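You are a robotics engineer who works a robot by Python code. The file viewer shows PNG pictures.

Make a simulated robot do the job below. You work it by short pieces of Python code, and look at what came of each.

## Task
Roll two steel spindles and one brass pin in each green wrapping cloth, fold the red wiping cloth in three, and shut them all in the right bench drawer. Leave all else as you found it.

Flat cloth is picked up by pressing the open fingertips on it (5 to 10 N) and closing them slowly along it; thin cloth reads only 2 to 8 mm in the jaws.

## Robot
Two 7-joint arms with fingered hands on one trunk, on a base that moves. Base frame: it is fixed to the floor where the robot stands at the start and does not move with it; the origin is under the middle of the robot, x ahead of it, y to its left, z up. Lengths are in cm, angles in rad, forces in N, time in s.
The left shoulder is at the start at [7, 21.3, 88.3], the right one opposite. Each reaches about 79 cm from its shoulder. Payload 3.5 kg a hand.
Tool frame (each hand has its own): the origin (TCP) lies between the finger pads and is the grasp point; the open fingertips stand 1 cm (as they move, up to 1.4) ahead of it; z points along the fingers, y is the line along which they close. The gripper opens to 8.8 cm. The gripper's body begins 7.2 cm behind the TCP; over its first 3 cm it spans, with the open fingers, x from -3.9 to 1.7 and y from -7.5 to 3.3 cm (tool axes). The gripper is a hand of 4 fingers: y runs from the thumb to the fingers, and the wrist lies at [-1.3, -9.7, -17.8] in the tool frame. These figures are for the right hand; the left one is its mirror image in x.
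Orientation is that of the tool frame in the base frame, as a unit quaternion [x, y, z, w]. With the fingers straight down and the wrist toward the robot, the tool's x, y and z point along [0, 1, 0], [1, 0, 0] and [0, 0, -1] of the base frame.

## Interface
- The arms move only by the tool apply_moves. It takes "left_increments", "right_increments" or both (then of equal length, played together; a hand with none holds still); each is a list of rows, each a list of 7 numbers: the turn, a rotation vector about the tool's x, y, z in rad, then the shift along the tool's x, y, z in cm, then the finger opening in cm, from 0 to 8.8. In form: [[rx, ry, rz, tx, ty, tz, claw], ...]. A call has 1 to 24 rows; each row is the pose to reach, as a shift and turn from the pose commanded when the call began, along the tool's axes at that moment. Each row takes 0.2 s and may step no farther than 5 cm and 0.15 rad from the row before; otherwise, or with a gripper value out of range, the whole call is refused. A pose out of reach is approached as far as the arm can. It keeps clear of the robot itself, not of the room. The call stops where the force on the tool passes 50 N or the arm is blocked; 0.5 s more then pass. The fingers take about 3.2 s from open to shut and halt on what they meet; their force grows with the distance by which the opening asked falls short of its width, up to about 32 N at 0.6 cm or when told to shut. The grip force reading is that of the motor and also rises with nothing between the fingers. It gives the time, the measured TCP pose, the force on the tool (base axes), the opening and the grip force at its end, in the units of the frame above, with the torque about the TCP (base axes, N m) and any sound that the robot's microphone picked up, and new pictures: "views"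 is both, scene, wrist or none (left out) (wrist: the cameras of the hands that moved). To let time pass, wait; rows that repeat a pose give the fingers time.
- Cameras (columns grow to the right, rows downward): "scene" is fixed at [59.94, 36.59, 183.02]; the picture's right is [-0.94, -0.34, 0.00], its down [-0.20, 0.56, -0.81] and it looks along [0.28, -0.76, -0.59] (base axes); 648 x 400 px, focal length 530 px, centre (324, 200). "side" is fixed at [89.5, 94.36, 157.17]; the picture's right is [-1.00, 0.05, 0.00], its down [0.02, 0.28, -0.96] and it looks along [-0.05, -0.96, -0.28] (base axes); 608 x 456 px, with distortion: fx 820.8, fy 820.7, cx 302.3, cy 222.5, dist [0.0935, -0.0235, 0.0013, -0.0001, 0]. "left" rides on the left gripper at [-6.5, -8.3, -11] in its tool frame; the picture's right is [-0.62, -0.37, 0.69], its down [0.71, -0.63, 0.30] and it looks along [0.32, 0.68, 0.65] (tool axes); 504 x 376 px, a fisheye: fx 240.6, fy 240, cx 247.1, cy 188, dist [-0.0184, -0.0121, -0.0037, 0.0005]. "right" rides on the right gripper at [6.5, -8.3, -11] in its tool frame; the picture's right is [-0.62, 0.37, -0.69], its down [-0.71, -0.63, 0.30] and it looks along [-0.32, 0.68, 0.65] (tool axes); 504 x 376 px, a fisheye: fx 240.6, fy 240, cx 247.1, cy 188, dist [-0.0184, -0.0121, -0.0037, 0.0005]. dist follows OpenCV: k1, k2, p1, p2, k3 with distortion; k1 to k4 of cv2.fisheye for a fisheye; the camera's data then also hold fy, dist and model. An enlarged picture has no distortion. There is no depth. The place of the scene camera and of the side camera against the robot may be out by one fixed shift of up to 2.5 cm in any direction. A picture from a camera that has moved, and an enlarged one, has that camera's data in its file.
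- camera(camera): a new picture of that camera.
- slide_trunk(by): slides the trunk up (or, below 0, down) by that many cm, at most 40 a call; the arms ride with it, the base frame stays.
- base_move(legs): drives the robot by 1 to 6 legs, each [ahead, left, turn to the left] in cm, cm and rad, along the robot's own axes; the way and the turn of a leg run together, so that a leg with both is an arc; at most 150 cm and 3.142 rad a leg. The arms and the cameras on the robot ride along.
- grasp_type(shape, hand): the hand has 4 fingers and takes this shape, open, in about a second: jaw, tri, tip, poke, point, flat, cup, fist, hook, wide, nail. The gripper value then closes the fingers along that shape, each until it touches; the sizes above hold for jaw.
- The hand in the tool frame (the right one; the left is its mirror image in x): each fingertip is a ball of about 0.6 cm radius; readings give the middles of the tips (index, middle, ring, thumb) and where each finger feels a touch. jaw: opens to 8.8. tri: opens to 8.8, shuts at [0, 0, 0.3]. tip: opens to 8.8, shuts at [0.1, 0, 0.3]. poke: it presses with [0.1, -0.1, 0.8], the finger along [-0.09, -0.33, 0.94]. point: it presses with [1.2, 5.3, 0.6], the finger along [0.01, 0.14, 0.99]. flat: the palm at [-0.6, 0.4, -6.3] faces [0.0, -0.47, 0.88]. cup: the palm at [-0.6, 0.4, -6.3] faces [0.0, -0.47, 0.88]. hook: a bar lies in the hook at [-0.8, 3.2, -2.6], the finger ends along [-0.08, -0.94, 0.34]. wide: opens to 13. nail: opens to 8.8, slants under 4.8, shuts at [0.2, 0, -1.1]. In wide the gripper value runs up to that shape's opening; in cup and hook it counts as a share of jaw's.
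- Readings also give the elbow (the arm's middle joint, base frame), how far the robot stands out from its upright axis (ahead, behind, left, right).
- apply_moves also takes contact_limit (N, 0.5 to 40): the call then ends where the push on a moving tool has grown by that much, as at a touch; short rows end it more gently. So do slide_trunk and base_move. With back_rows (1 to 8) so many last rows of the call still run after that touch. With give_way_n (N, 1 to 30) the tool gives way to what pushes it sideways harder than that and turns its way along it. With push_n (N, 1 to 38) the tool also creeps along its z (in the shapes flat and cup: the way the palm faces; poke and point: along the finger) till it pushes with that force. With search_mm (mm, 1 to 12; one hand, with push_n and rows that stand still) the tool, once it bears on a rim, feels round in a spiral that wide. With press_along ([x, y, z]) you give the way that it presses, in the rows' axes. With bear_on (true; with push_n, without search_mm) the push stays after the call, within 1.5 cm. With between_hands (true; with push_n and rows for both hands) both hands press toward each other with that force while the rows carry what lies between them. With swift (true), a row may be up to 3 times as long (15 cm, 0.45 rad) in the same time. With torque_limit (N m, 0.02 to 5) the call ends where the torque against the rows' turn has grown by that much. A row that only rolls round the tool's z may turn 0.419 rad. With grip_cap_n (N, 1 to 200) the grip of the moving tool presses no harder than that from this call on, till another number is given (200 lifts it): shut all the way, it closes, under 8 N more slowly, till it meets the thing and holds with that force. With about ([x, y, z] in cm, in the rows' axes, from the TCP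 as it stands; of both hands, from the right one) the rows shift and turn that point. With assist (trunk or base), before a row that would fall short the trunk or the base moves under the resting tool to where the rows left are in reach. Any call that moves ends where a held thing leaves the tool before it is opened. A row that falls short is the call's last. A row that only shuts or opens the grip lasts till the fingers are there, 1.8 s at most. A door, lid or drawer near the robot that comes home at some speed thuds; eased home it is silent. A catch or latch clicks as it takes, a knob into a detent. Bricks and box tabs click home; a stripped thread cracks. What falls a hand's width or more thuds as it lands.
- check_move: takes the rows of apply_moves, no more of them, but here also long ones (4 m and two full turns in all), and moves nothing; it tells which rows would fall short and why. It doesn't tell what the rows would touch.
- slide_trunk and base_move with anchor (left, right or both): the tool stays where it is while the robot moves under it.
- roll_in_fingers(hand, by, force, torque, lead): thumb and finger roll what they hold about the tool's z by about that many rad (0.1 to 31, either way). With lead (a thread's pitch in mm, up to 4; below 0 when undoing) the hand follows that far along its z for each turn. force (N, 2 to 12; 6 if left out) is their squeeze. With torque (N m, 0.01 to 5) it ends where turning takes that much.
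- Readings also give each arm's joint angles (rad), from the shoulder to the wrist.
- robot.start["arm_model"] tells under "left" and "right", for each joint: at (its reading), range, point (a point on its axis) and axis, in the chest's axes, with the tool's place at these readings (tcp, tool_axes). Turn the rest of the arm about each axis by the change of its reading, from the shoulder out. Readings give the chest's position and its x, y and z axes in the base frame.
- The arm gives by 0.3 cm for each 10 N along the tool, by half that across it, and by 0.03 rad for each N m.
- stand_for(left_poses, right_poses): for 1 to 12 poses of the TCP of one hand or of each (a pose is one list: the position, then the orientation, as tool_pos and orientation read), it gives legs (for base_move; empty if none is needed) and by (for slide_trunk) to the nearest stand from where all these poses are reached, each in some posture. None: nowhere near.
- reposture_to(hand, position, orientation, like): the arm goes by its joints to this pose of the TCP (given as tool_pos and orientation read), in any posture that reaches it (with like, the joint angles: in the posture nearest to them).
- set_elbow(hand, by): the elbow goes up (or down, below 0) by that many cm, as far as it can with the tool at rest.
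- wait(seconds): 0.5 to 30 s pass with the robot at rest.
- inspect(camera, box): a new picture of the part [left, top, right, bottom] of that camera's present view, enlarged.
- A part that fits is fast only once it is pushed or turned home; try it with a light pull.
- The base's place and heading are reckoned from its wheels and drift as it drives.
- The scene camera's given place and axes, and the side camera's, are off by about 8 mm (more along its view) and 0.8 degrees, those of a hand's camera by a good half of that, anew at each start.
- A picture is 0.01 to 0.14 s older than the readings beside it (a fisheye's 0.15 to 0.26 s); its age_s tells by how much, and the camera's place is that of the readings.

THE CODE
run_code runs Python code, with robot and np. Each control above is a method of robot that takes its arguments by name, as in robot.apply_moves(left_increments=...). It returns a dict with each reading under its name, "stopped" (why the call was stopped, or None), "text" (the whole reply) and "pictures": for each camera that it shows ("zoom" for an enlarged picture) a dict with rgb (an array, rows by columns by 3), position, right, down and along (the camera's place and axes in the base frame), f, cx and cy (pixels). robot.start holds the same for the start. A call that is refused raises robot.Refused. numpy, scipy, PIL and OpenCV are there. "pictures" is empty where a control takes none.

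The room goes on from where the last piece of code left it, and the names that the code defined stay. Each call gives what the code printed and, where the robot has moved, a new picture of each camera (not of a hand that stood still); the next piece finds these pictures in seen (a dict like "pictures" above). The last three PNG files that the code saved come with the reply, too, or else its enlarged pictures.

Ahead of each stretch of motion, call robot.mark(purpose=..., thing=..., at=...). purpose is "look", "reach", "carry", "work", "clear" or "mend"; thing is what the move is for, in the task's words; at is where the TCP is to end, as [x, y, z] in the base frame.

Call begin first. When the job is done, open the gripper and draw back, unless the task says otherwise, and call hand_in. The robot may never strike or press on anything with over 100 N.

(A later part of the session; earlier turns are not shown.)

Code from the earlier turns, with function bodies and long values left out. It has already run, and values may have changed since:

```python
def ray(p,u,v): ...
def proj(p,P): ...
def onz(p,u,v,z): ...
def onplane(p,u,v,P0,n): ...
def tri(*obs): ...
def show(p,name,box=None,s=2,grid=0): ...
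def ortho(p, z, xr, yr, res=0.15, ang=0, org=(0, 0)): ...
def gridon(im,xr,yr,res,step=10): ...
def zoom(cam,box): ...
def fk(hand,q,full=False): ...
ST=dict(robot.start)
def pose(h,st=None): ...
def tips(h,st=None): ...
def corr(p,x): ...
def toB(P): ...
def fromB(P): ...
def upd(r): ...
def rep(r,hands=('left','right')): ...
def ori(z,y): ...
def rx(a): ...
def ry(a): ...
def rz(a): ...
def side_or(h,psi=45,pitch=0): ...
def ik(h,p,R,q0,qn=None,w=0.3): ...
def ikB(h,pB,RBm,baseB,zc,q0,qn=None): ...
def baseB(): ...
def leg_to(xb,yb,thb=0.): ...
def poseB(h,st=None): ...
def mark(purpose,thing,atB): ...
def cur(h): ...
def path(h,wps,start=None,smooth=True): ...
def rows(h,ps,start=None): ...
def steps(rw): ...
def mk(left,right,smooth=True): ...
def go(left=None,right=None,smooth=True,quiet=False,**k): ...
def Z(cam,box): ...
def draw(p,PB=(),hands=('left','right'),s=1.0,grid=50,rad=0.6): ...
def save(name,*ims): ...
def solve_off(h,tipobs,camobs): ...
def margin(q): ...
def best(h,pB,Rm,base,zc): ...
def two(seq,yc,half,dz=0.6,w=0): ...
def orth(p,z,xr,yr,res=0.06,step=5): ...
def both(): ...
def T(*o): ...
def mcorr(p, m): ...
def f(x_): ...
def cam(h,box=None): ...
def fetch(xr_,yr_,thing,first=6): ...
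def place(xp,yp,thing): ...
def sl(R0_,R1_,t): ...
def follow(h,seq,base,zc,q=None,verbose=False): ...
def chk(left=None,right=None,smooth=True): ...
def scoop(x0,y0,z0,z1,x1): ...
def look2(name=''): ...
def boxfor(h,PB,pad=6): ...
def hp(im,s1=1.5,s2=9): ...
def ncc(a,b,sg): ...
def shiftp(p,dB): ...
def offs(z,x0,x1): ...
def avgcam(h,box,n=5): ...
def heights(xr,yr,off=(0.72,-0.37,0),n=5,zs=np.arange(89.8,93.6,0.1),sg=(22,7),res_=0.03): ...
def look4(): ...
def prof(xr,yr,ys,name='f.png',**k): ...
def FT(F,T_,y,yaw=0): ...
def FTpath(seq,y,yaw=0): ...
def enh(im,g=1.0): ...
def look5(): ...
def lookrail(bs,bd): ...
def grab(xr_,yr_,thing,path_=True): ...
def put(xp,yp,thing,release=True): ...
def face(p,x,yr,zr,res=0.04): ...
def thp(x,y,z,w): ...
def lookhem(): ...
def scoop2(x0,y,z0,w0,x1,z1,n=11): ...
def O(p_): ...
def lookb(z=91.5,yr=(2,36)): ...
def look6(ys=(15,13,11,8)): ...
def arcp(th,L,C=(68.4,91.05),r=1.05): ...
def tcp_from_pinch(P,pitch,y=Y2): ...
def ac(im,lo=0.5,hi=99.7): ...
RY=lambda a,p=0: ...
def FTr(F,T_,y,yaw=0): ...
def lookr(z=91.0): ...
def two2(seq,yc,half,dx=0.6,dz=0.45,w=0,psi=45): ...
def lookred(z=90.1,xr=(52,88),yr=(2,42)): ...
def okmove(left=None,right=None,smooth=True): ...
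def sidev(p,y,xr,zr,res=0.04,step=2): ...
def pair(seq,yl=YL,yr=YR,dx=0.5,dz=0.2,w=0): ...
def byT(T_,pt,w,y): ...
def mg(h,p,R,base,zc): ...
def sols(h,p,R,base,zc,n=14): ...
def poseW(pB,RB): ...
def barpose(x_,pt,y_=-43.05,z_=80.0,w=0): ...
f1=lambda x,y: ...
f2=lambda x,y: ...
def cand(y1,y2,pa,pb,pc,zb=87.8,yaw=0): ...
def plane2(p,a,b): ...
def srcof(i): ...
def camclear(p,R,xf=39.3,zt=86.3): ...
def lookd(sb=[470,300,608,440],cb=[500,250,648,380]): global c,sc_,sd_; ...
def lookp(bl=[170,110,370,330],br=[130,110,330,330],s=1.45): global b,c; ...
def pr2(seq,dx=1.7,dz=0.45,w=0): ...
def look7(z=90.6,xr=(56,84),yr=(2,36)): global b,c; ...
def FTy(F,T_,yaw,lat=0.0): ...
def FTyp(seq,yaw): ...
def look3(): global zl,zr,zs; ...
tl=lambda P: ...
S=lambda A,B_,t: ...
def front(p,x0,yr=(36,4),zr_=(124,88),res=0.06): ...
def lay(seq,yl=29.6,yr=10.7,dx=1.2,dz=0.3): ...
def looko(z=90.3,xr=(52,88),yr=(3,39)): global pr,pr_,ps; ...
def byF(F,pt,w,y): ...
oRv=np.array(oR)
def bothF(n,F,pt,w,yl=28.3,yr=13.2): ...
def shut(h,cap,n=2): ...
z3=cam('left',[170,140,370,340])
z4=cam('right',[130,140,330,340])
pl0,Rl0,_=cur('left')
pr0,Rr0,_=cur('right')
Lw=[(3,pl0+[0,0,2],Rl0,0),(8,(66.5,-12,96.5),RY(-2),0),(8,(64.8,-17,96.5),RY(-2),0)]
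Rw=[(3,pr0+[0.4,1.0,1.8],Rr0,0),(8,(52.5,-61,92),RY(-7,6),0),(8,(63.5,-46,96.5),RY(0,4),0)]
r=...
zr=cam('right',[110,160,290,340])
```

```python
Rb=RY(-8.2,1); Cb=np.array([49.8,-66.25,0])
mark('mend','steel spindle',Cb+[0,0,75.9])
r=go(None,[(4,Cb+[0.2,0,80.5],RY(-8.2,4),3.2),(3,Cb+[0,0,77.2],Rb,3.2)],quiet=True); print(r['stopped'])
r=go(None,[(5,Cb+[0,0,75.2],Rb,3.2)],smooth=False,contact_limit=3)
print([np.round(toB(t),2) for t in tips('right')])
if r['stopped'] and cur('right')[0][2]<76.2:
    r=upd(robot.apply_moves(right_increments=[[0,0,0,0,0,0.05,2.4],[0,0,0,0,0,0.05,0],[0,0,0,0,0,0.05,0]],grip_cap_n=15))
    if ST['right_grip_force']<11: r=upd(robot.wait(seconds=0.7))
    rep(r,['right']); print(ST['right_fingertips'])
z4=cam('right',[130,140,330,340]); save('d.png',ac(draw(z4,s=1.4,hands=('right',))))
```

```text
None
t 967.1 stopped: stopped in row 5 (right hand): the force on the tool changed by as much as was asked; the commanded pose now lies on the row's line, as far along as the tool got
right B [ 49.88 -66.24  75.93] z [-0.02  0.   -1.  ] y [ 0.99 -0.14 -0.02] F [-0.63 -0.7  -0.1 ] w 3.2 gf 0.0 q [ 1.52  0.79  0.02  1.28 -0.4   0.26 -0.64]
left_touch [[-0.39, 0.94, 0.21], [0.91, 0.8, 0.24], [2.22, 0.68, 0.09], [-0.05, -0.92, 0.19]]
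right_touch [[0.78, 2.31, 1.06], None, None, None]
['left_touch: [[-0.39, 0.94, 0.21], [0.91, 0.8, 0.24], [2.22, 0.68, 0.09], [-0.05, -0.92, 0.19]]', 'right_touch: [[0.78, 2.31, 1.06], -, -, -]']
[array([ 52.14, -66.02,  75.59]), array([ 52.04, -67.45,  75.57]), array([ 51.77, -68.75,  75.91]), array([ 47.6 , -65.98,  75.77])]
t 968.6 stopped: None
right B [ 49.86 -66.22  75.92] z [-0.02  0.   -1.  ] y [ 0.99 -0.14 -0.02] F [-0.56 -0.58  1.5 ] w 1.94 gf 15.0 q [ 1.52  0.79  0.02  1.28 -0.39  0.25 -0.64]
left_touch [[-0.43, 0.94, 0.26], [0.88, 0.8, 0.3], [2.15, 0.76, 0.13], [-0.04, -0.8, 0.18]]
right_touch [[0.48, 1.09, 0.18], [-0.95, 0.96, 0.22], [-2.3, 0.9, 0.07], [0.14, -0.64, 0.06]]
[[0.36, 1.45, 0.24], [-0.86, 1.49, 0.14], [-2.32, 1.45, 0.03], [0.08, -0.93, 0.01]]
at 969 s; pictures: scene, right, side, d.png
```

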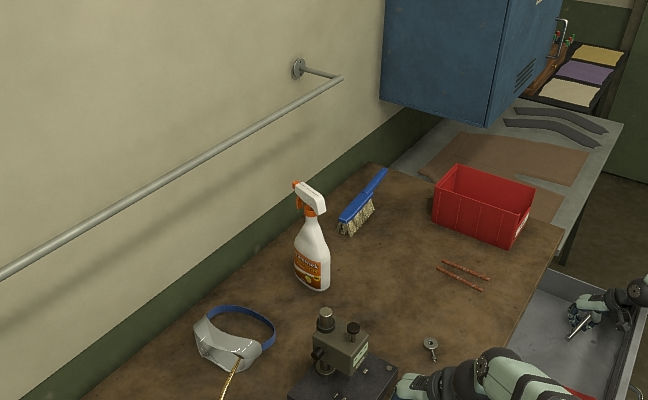

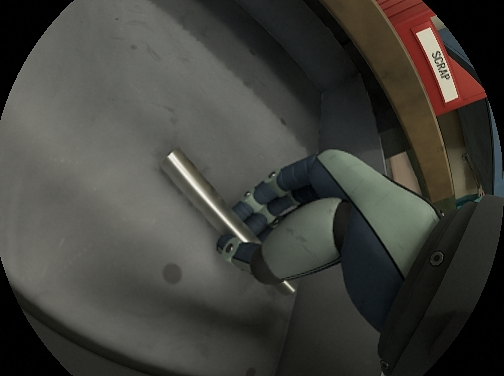

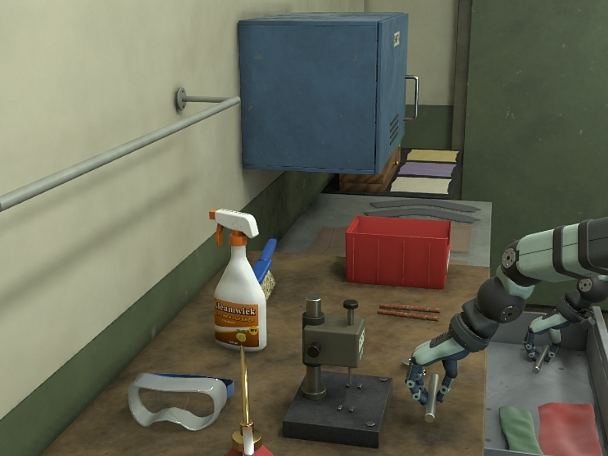

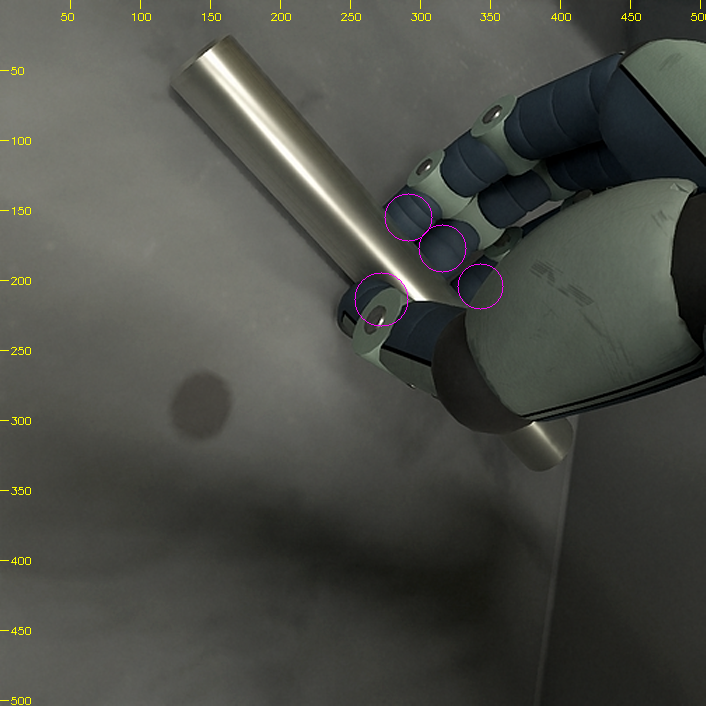

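```python
pl0,Rl0,_=cur('left'); pr0,Rr0,_=cur('right')
mark('carry','steel spindles',(63.5,-46,96.5))
r=go(None,[(5,pr0+[0.3,0.6,2.5],Rr0,0)]); print(ST['right_fingertips'])
if r['stopped'] is None and ST['right_touch'][3] is not None and ST['right_touch'][3][2]-ST['right_fingertips'][3][2]<0.2:
    Lw=[(9,(66.5,-12,96.5),RY(-2),0),(9,(64.8,-17,96.5),RY(-2),0)]
    Rw=[(9,(53,-60,92),RY(-5,1),0),(9,(63.5,-46,95),RY(0,0),0)]
    if okmove(Lw,Rw):
        r=go(Lw,Rw); print(ST['right_fingertips'])
z4=cam('right',[130,140,330,340]); save('d.png',ac(draw(z4,s=1.4,hands=('right',))))
```

```text
t 970.1 stopped: None
right B [ 50.05 -65.59  78.35] z [-0.02  0.   -1.  ] y [ 0.99 -0.14 -0.02] F [-0.04 -0.95 -2.4 ] w 1.87 gf 15.1 q [ 1.65  0.8  -0.04  1.39 -0.36  0.27 -0.67]
left_touch [[-0.35, 0.9, 0.28], [0.89, 0.78, 0.3], [2.18, 0.75, 0.06], [-0.02, -0.82, 0.15]]
right_touch [[0.52, 1.06, 0.28], [-0.87, 1.02, 0.27], [-2.34, 0.84, 0.07], [0.11, -0.55, 0.11]]
['left_touch: [[-0.35, 0.9, 0.28], [0.89, 0.78, 0.3], [2.18, 0.75, 0.06], [-0.02, -0.82, 0.15]]', 'right_touch: [[0.52, 1.06, 0.28], [-0.87, 1.02, 0.27], [-2.34, 0.84, 0.07], [0.11, -0.55, 0.11]]']
[[0.36, 1.45, 0.24], [-0.85, 1.51, 0.24], [-2.32, 1.45, 0.03], [0.12, -1.0, 0.14]]
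t 974.3 stopped: None
left B [ 64.75 -17.06  96.6 ] z [ 0.  0. -1.] y [ 1.   -0.04  0.  ] F [ 0.74  0.32 -1.9 ] w 1.05 gf 15.4 q [ 1.77  0.06  1.03  1.29  0.89  0.28 -0.34]
right B [ 63.53 -46.01  94.99] z [ 0.01 -0.   -1.  ] y [ 1.   -0.01  0.01] F [-0.6 -0.8 -2.4] w 1.7 gf 14.9 q [ 2.11  0.34  0.1   1.61  0.07  0.16 -0.33]
left_touch [[-0.6, 0.79, 0.28], [0.83, 0.82, 0.4], [2.29, 0.76, 0.11], [0.0, -0.79, 0.15]]
right_touch [[0.53, 1.03, 0.27], [-0.85, 0.98, 0.25], [-2.45, 0.98, 0.2], [-0.05, -0.57, 0.19]]
['left_touch: [[-0.6, 0.79, 0.28], [0.83, 0.82, 0.4], [2.29, 0.76, 0.11], [0.0, -0.79, 0.15]]', 'right_touch: [[0.53, 1.03, 0.27], [-0.85, 0.98, 0.25], [-2.45, 0.98, 0.2], [-0.05, -0.57, 0.19]]']
[[0.5, 1.42, 0.27], [-0.9, 1.45, 0.31], [-2.42, 1.45, 0.03], [0.02, -1.04, 0.1]]
at 974 s; pictures: scene, right, left, side, d.png
```

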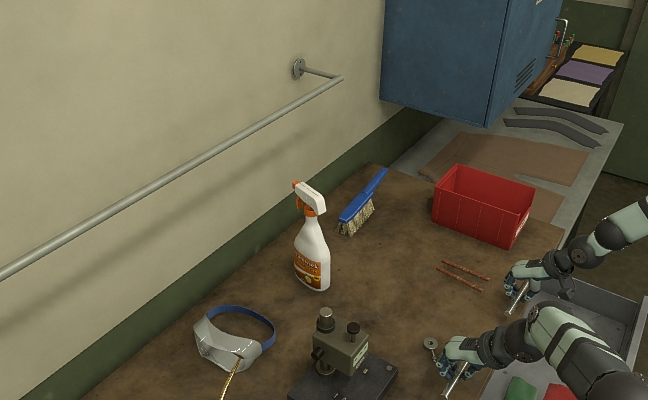

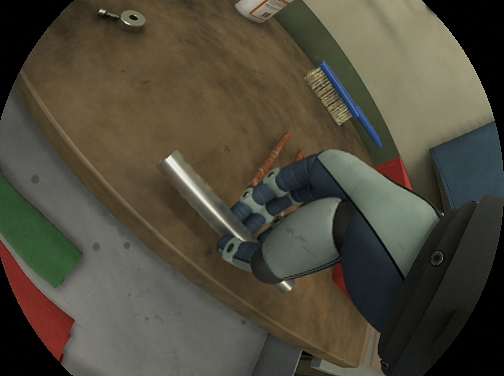

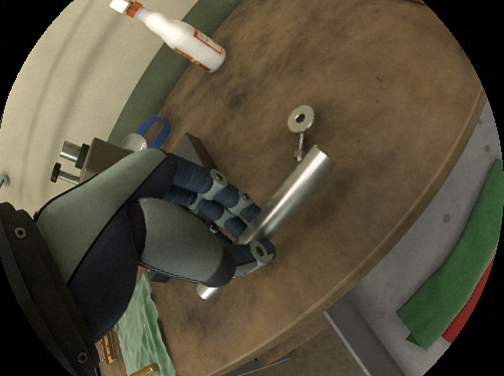

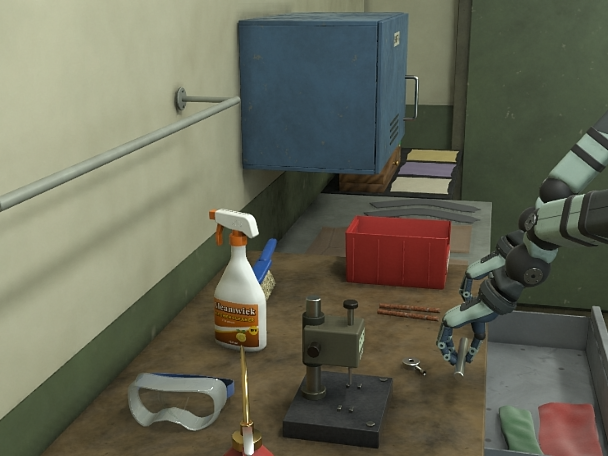

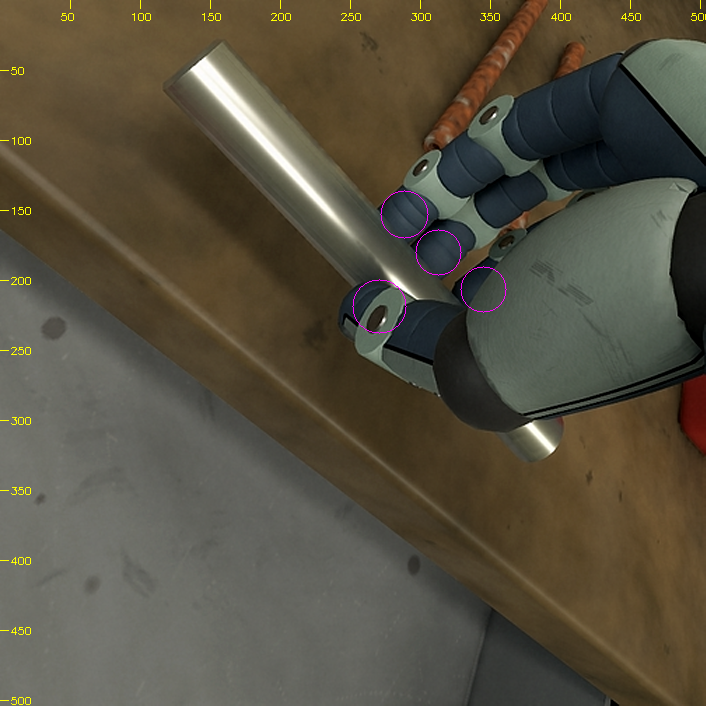

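```python
mark('carry','steel spindles',(68,22,96.5))
r=upd(robot.base_move(legs=[leg_to(7.0,22.5)])); rep(r); print(baseB())
looko(90.9)
def inhand():
    zl=cam('left',[170,120,370,320]); zr=cam('right',[130,120,330,320]); pL=cur('left')[0]; pR=cur('right')[0]
    save('f.png',ac(orth(zl,pL[2]-0.3,(pL[0]-5,pL[0]+5),(pL[1]-9,pL[1]+9),0.025,1)),ac(orth(zr,pR[2]-0.3,(pR[0]-5,pR[0]+5),(pR[1]-9,pR[1]+9),0.025,1)))
inhand()
```

```text
t 977.3 stopped: None
left B [67.68 24.31 96.51] z [ 0. -0. -1.] y [ 1.   -0.01  0.  ] F [ 0.88  0.57 -1.6 ] w 1.05 gf 14.4 q [ 1.77  0.06  1.02  1.29  0.89  0.28 -0.35]
right B [67.05 -4.65 95.03] z [ 0.01 -0.   -1.  ] y [1.   0.02 0.01] F [-0.4  -0.43 -2.4 ] w 1.77 gf 14.9 q [ 2.11  0.34  0.11  1.61  0.07  0.16 -0.33]
left_touch [[-0.66, 0.8, 0.27], [0.91, 0.82, 0.32], [2.3, 0.64, 0.18], [0.03, -0.84, 0.19]]
right_touch [[0.47, 1.0, 0.32], [-0.83, 0.98, 0.22], [-2.34, 0.91, 0.17], [0.07, -0.62, 0.2]]
[ 6.45 21.7   0.03]
at 977 s; pictures: scene, right, left, side, d.png, e.png, f.png
```

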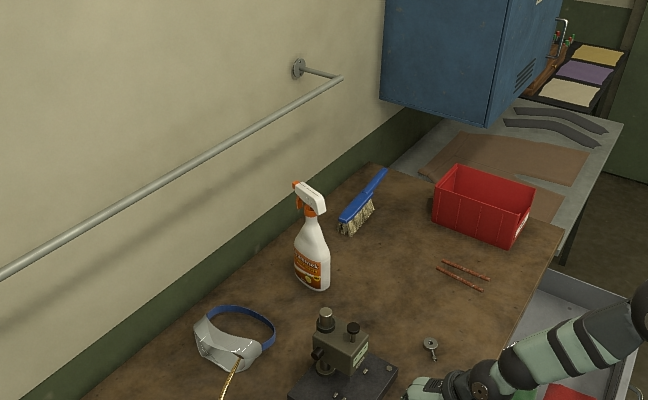

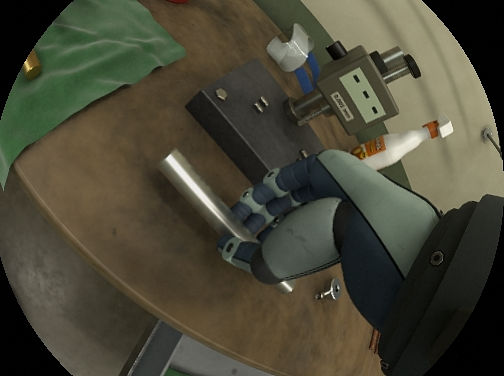

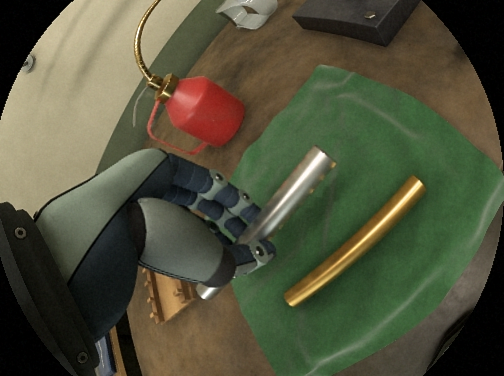

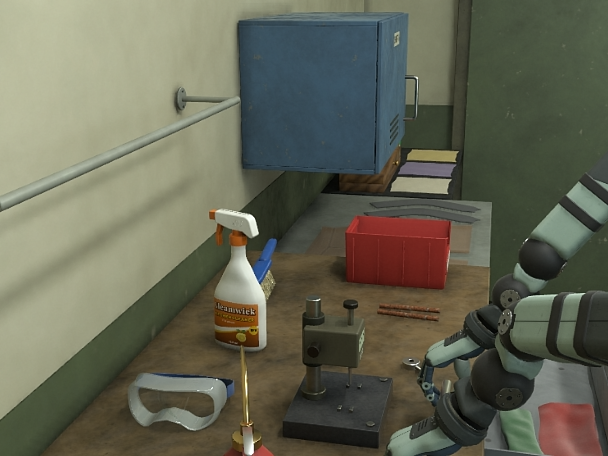

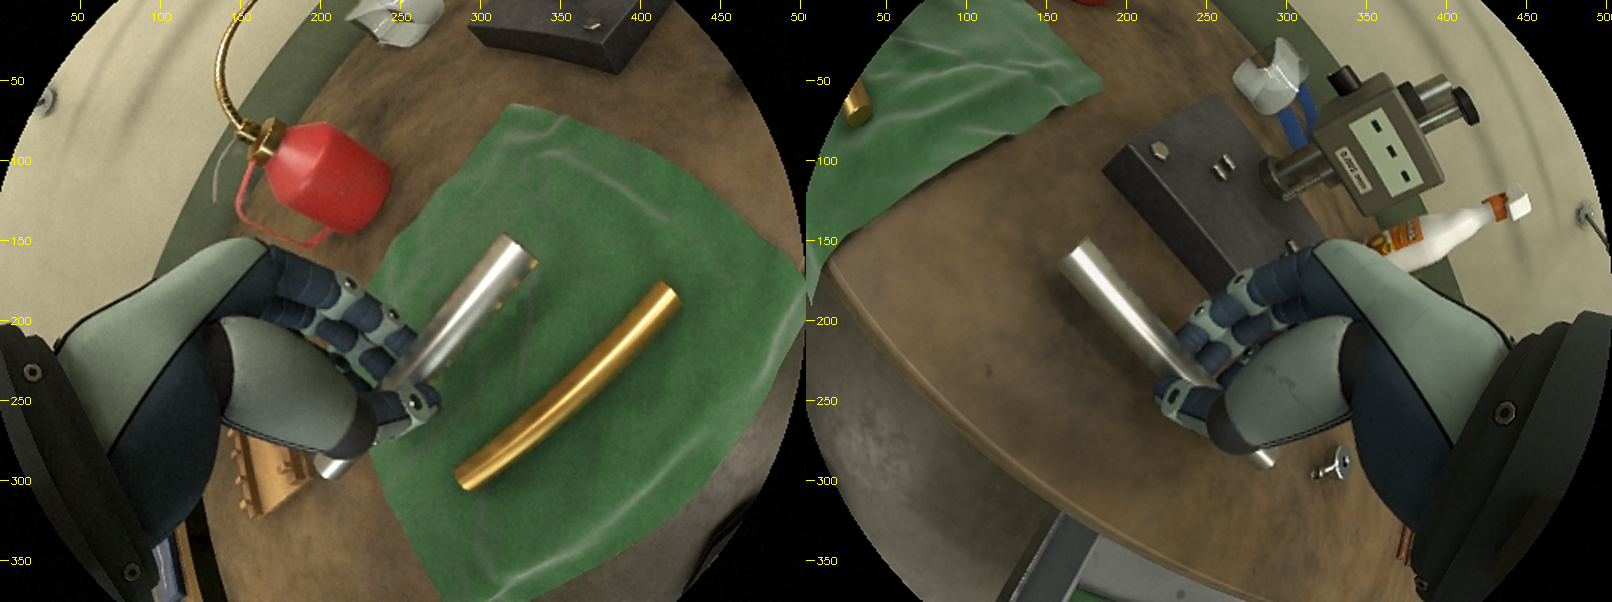

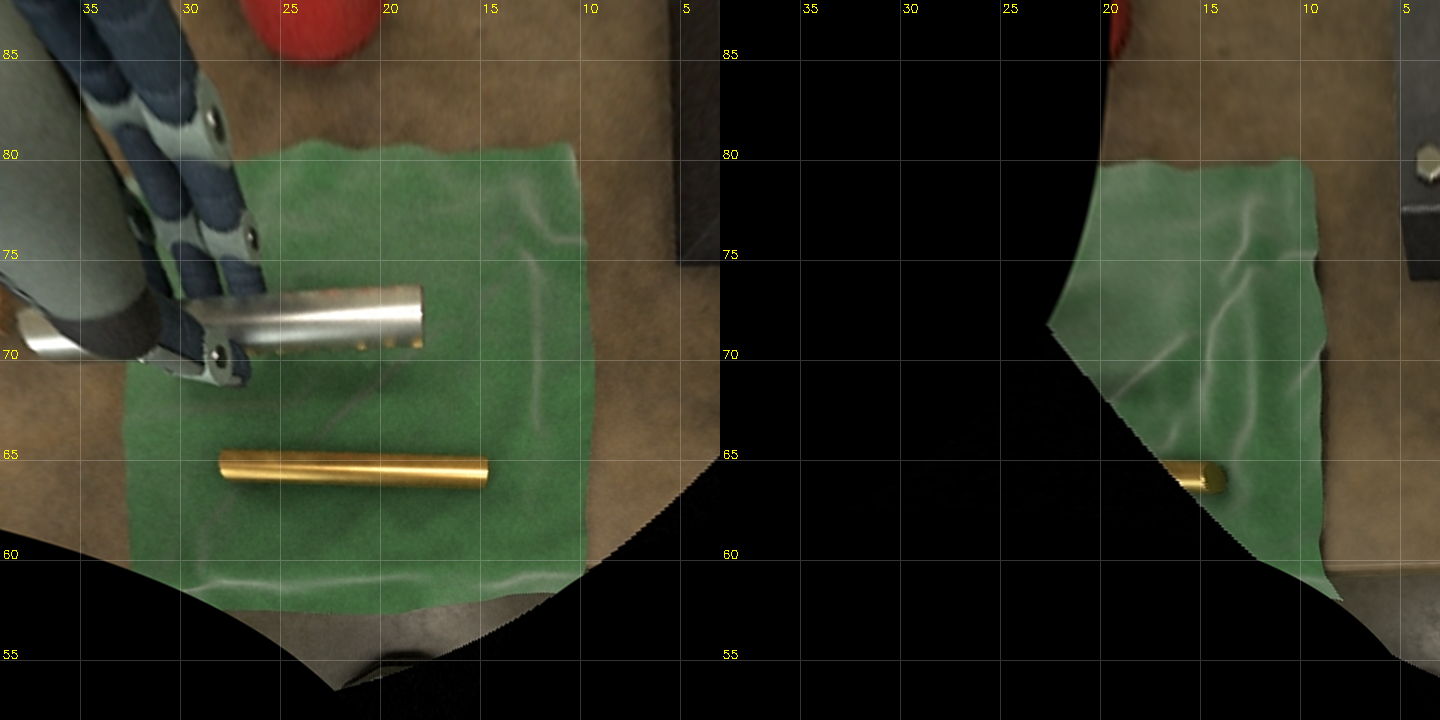

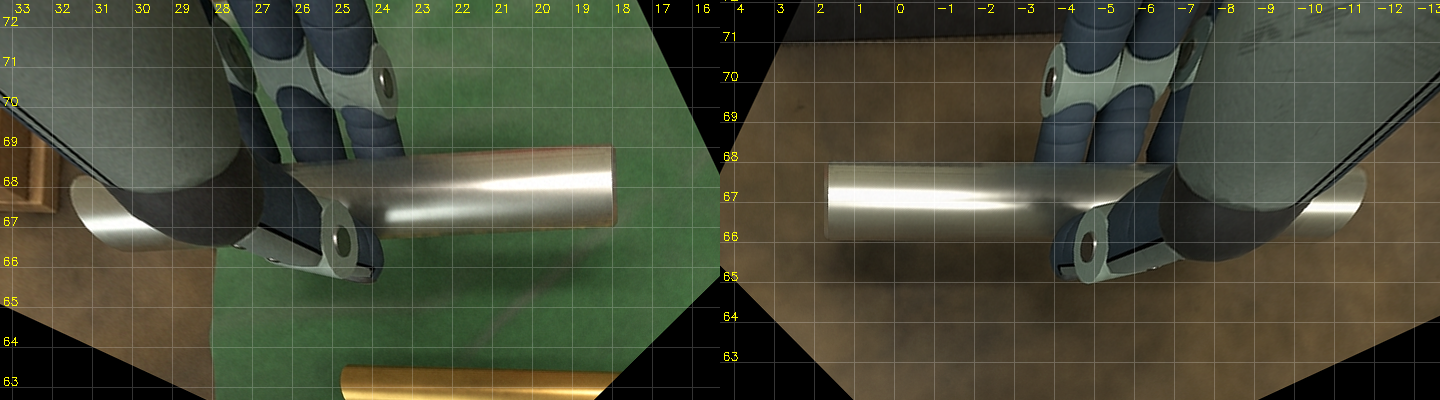

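```python
Rq=RY(-3.8); Pl=np.array([68.05,21.2,0])
mark('carry','steel spindle',Pl+[0,0,91.1])
r=go([(6,Pl+[0,0,92.3],Rq,0)],quiet=True)
r=go([(4,Pl+[0,0,90.6],Rq,0)],smooth=False,contact_limit=3.5)
p0=cur('left')[0]
if r['stopped'] and 'force' in r['stopped']:
    Pr=np.array([72.25,20.9,0]); Rq2=RY(0.5)
    Lw=[(2,p0+[0.1,0,0.05],Rq,1.6),(2,p0+[0.15,0,0.05],Rq,2.1),(3,p0+[0.15,0,3],Rq,2.1),(8,(66,40,101),RY(-10,4),3.6),(8,(66,44,102),RY(-14,6),3.6)]
    Rw=[(7,None,None,0),(8,(69,7,95.3),Rq2,0),(8,Pr+[0,0,94],Rq2,0)]
    mark('carry','steel spindle',Pr+[0,0,91.5])
    a=path('left',Lw); b=path('right',Rw); print([round(float(x[0][1]-y[0][1]),1) for x,y in zip(a,b)])
    if okmove(Lw,Rw):
        r=go(Lw,Rw)
    looko(90.9)
```

```text
t 981.1 stopped: stopped in row 4 (left hand): the force on the tool changed by as much as was asked; the commanded pose now lies on the row's line, as far along as the tool got
left B [68.13 21.2  91.05] z [ 0.  0. -1.] y [ 1.   -0.07  0.  ] F [ 0.51  0.04 -1.4 ] w 1.16 gf 14.6 q [ 1.64 -0.06  0.95  1.11  0.77  0.27 -0.42]
left_touch [[-0.42, 0.79, 0.32], [0.96, 0.7, 0.39], [2.34, 0.69, 0.11], [-0.16, -0.81, 0.17]]
right_touch [[0.47, 0.99, 0.31], [-0.91, 0.89, 0.21], [-2.31, 0.8, 0.03], [0.1, -0.77, 0.31]]
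['left_touch: [[-0.42, 0.79, 0.32], [0.96, 0.7, 0.39], [2.34, 0.69, 0.11], [-0.16, -0.81, 0.17]]', 'right_touch: [[0.47, 0.99, 0.31], [-0.91, 0.89, 0.21], [-2.31, 0.8, 0.03], [0.1, -0.77, 0.31]]']
[25.9, 25.9, 25.9, 25.9, 25.9, 25.9, 25.9, 26.3, 27.3, 28.7, 30.2, 31.7, 32.8, 33.3, 33.0, 32.2, 31.3, 30.3, 29.2, 27.9, 26.5, 24.9, 23.1]
t 987.2 stopped: None
left B [ 65.92  44.04 101.93] z [-0.1   0.03 -0.99] y [ 0.97 -0.23 -0.1 ] F [0.58 0.17 0.  ] w 3.6 gf 0.0 q [ 2.03  0.61  0.84  1.54  0.69 -0.04 -0.86]
right B [72.2  20.9  93.99] z [ 0.  0. -1.] y [1.   0.01 0.  ] F [-0.76 -0.95 -2.4 ] w 1.67 gf 14.8 q [ 1.84 -0.24  0.39  1.06  0.46 -0.09  0.04]
right_touch [[0.72, 0.99, 0.32], [-0.94, 0.93, 0.23], [-2.3, 0.78, 0.17], [0.13, -0.65, 0.2]]
['right_touch: [[0.72, 0.99, 0.32], [-0.94, 0.93, 0.23], [-2.3, 0.78, 0.17], [0.13, -0.65, 0.2]]']
at 987 s; pictures: scene, right, left, side, d.png, e.png
```

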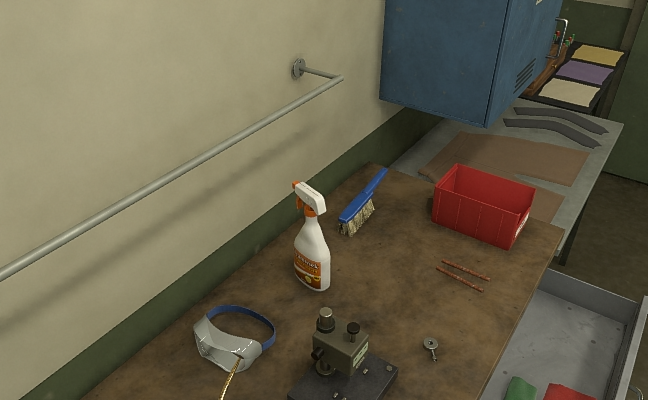

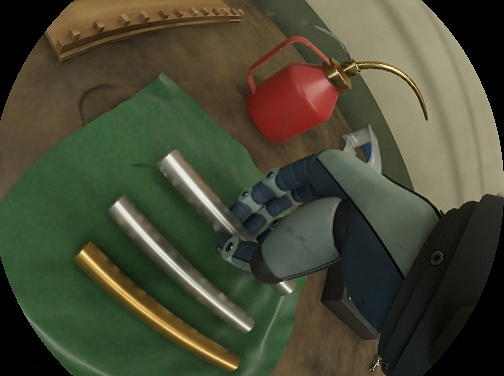

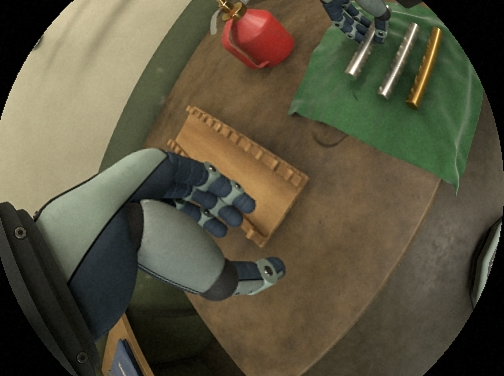

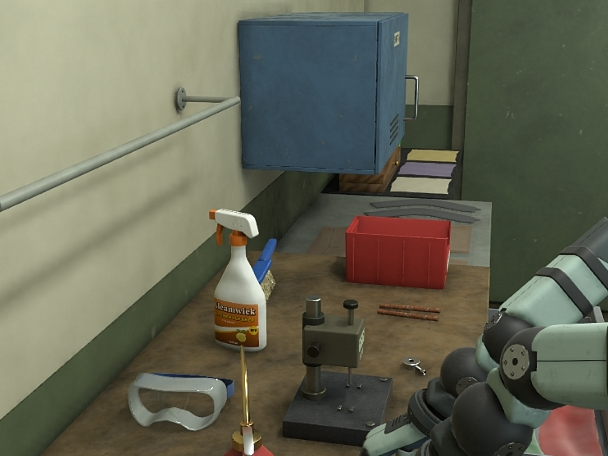

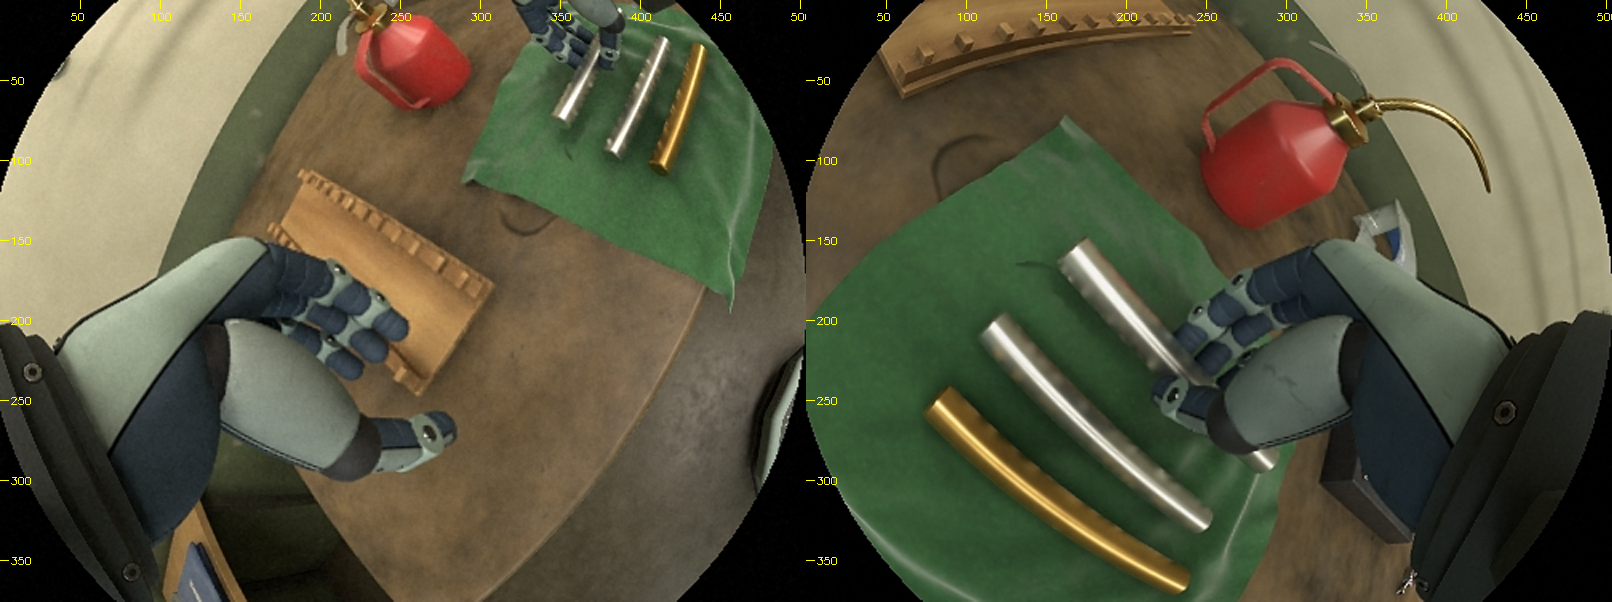

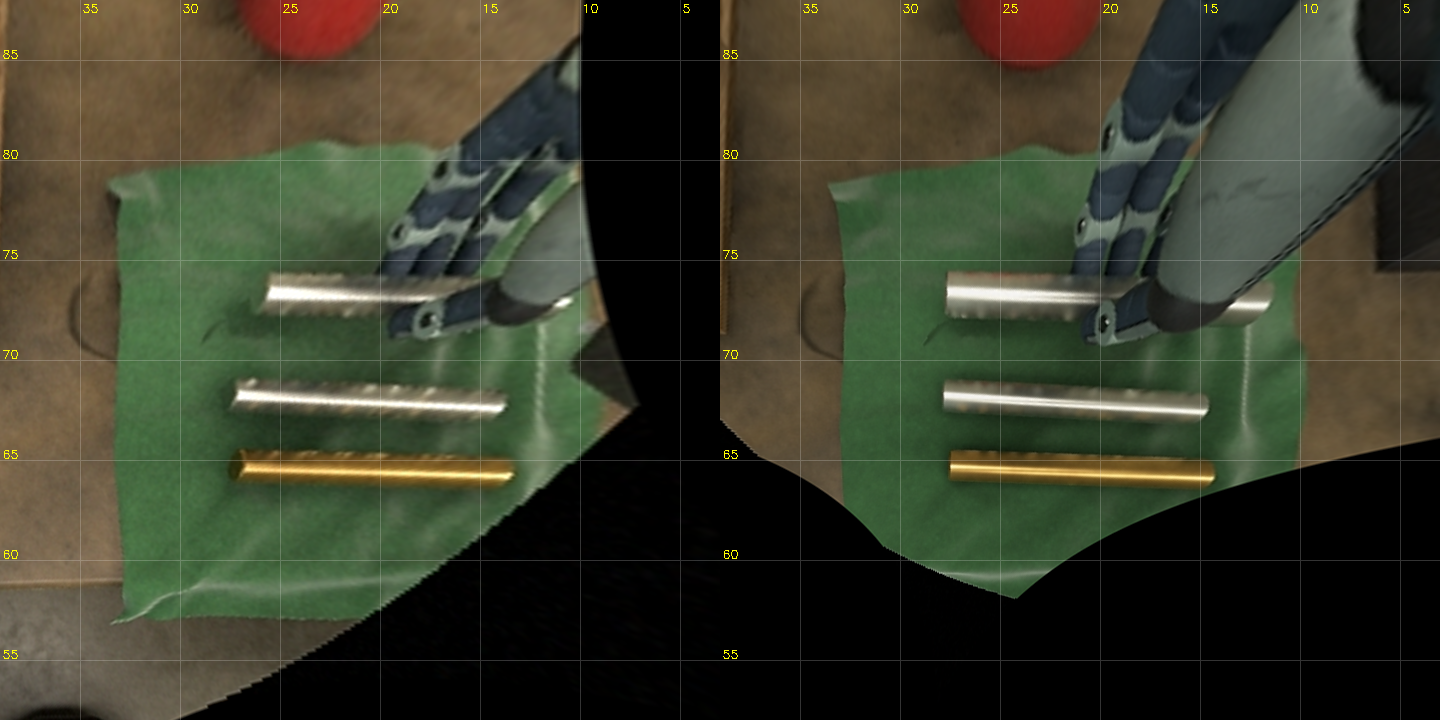

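```python
Rq2=RY(2)
r=go(None,[(3,(72.25,20.9,92.5),Rq2,0)],quiet=True)
r=go(None,[(4,(72.25,20.9,91.0),Rq2,0)],smooth=False,contact_limit=3.5)
p0=cur('right')[0]; zf=float(np.mean([toB(t)[2] for t in tips('right')[:2]])); print(zf)
if r['stopped'] and 'force' in r['stopped']:
    zF=zf+0.2
    def FTq(F,T_,y,yaw=3): 
        p,R,w=FT(F,T_,y,0); return p,rz(yaw)@R,w
    W=[(2,p0+[0.1,0,0.1],Rq2,2.0),(4,)+FTq((74.1,zF),(70.65,zF+1.85),21.3),(12,)+FTq((69.75,zF),(66.3,zF+1.85),21.7)]
    mark('work','steel spindles',W[-1][1])
    if okmove(None,W,False): r=go(None,W,smooth=False)
    print([np.round(toB(t)-oRv,2) for t in tips('right')])
    looko(90.9)
```

```text
t 989.7 stopped: stopped in row 4 (right hand): the force on the tool changed by as much as was asked; the commanded pose now lies on the row's line, as far along as the tool got
right B [72.32 20.91 91.71] z [ 0. -0. -1.] y [1.   0.03 0.  ] F [-0.42 -0.33 -1.6 ] w 1.53 gf 14.6 q [ 1.78 -0.25  0.36  1.01  0.42 -0.08  0.01]
right_touch [[0.51, 1.0, 0.34], [-0.92, 0.86, 0.32], [-2.35, 0.82, 0.21], [0.03, -0.64, 0.17]]
['right_touch: [[0.51, 1.0, 0.34], [-0.92, 0.86, 0.32], [-2.35, 0.82, 0.21], [0.03, -0.64, 0.17]]']
91.38230137926479
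['right hand would fall short: row 5, 6, 7, 8, 9, 10, 11, 12, 13, 14, 15 (row 5: the arm is stretched; short by 0.1 cm and 0.052 rad; another posture of the arm reaches the last pose; with assist the robot looks for a place from which the rows are in reach)']
[array([72.86, 21.89, 90.85]), array([73.04, 20.41, 90.91]), array([72.98, 18.87, 91.12]), array([70.61, 21.36, 91.14])]
at 990 s; pictures: scene, right, side, d.png, e.png
```

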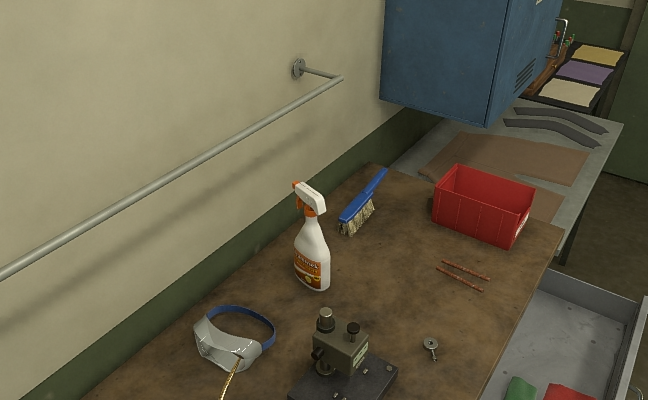

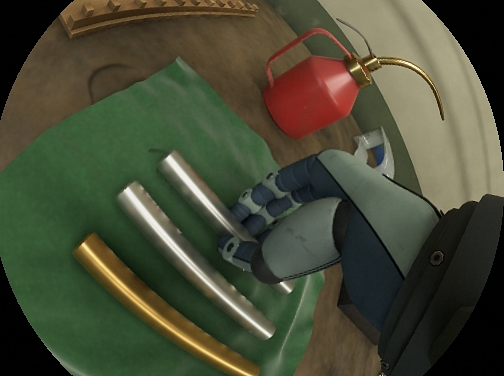

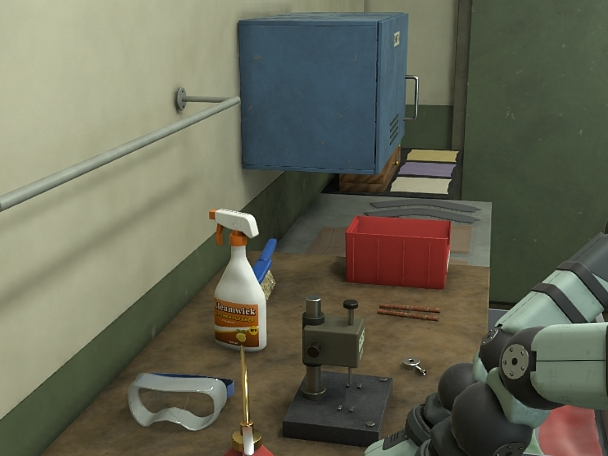

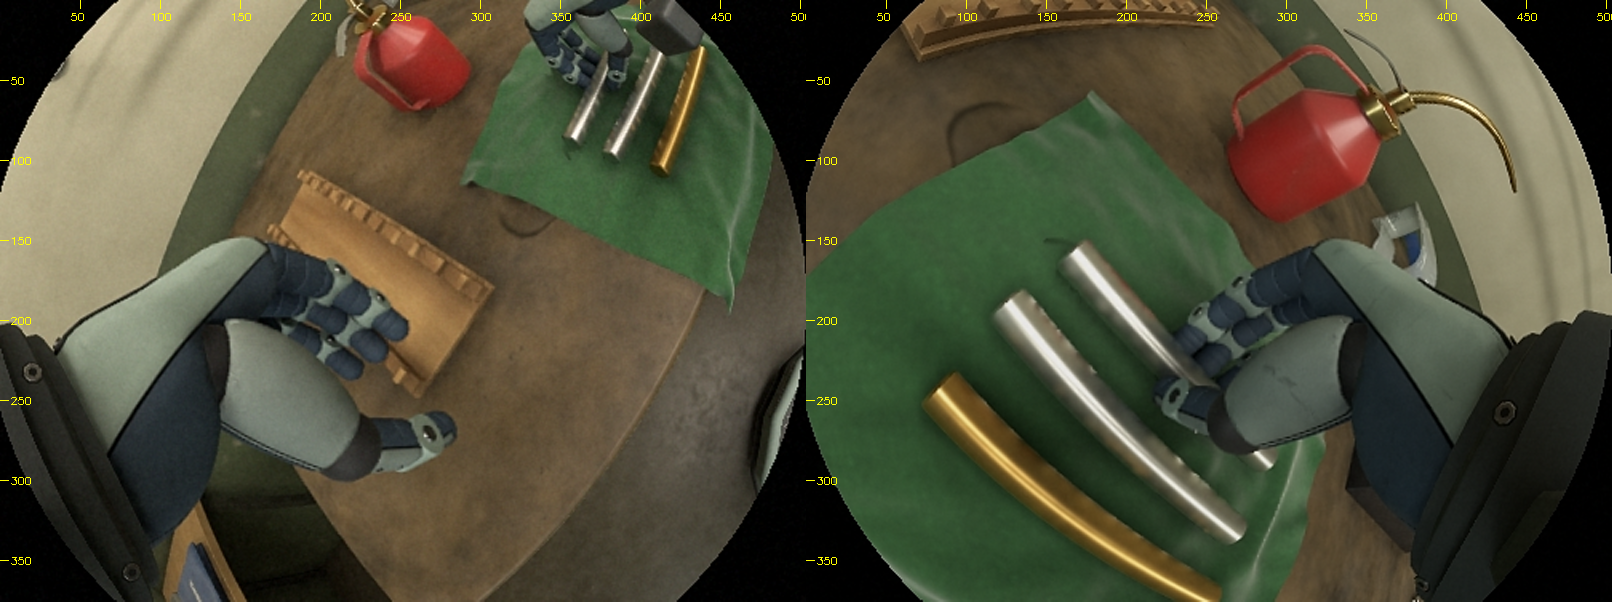

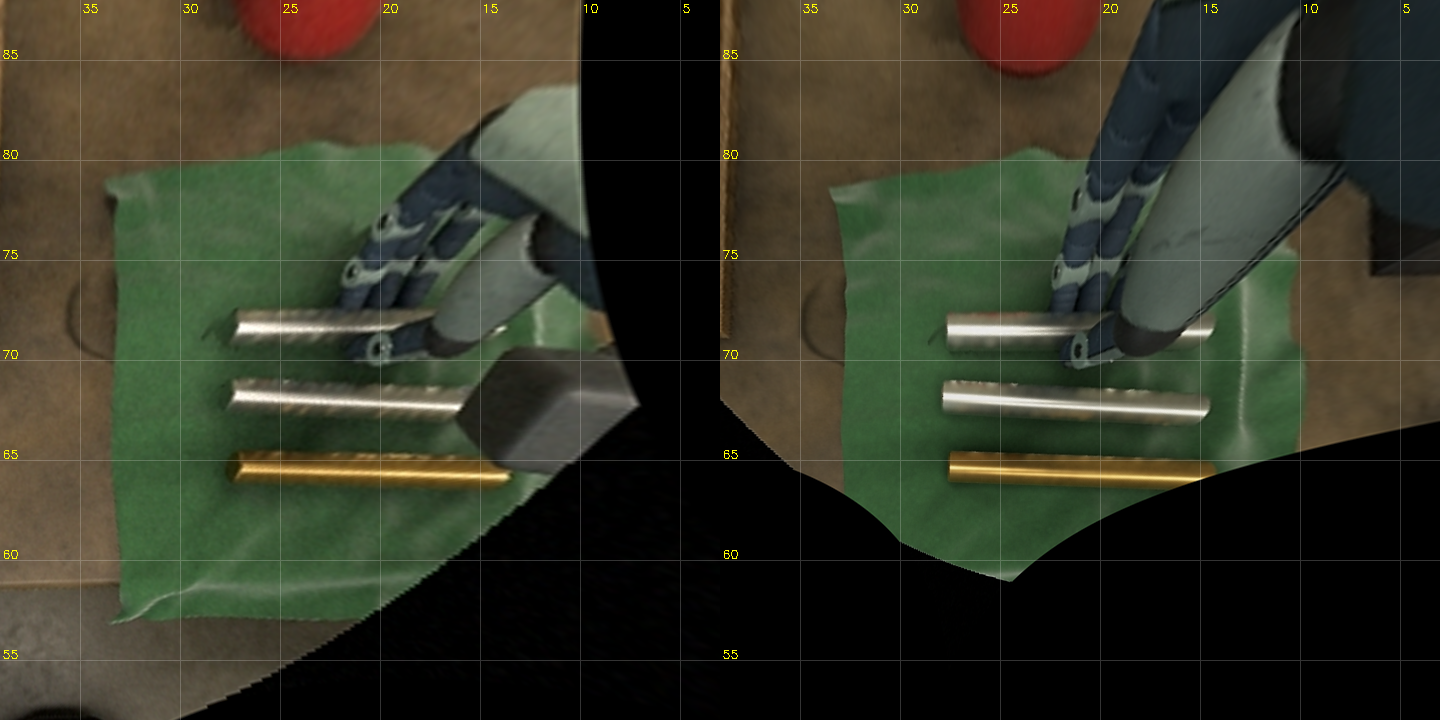

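```python
p0=cur('right')[0]; zF=91.5
W=[(8,p0+[-3.0,0,0.1],Rq2,0),(2,p0+[-2.75,0,0.1],Rq2,2.0),(2,p0+[-2.75,0,2.0],Rq2,2.0),(4,)+FTq((71.5,zF+0.6),(65.5,zF+2.0),21.5),(2,)+FTq((71.4,zF),(65.4,zF+1.8),21.6),(5,)+FTq((69.75,zF),(63.75,zF+1.8),21.7)]
mark('work','steel spindles',W[-1][1])
if okmove(None,W,False):
    r=go(None,W,smooth=False)
    print([np.round(toB(t)-oRv,2) for t in tips('right')])
    looko(90.9)
```

```text
t 994.5 stopped: None
right B [66.86 21.7  92.67] z [-0.29 -0.01 -0.96] y [ 0.96  0.05 -0.29] F [ 0.51 -0.68  0.2 ] w 5.0 gf 0.1 q [ 1.84 -0.24  0.41  1.03  0.46 -0.4  -0.01]
right_touch [[0.65, 2.69, 0.64], None, None, None]
['right_touch: [[0.65, 2.69, 0.64], -, -, -]']
[array([69.14, 22.74, 91.  ]), array([69.1 , 21.27, 91.  ]), array([69.26, 19.95, 91.26]), array([63.05, 21.81, 92.89])]
at 995 s; pictures: scene, right, side, d.png, e.png
```

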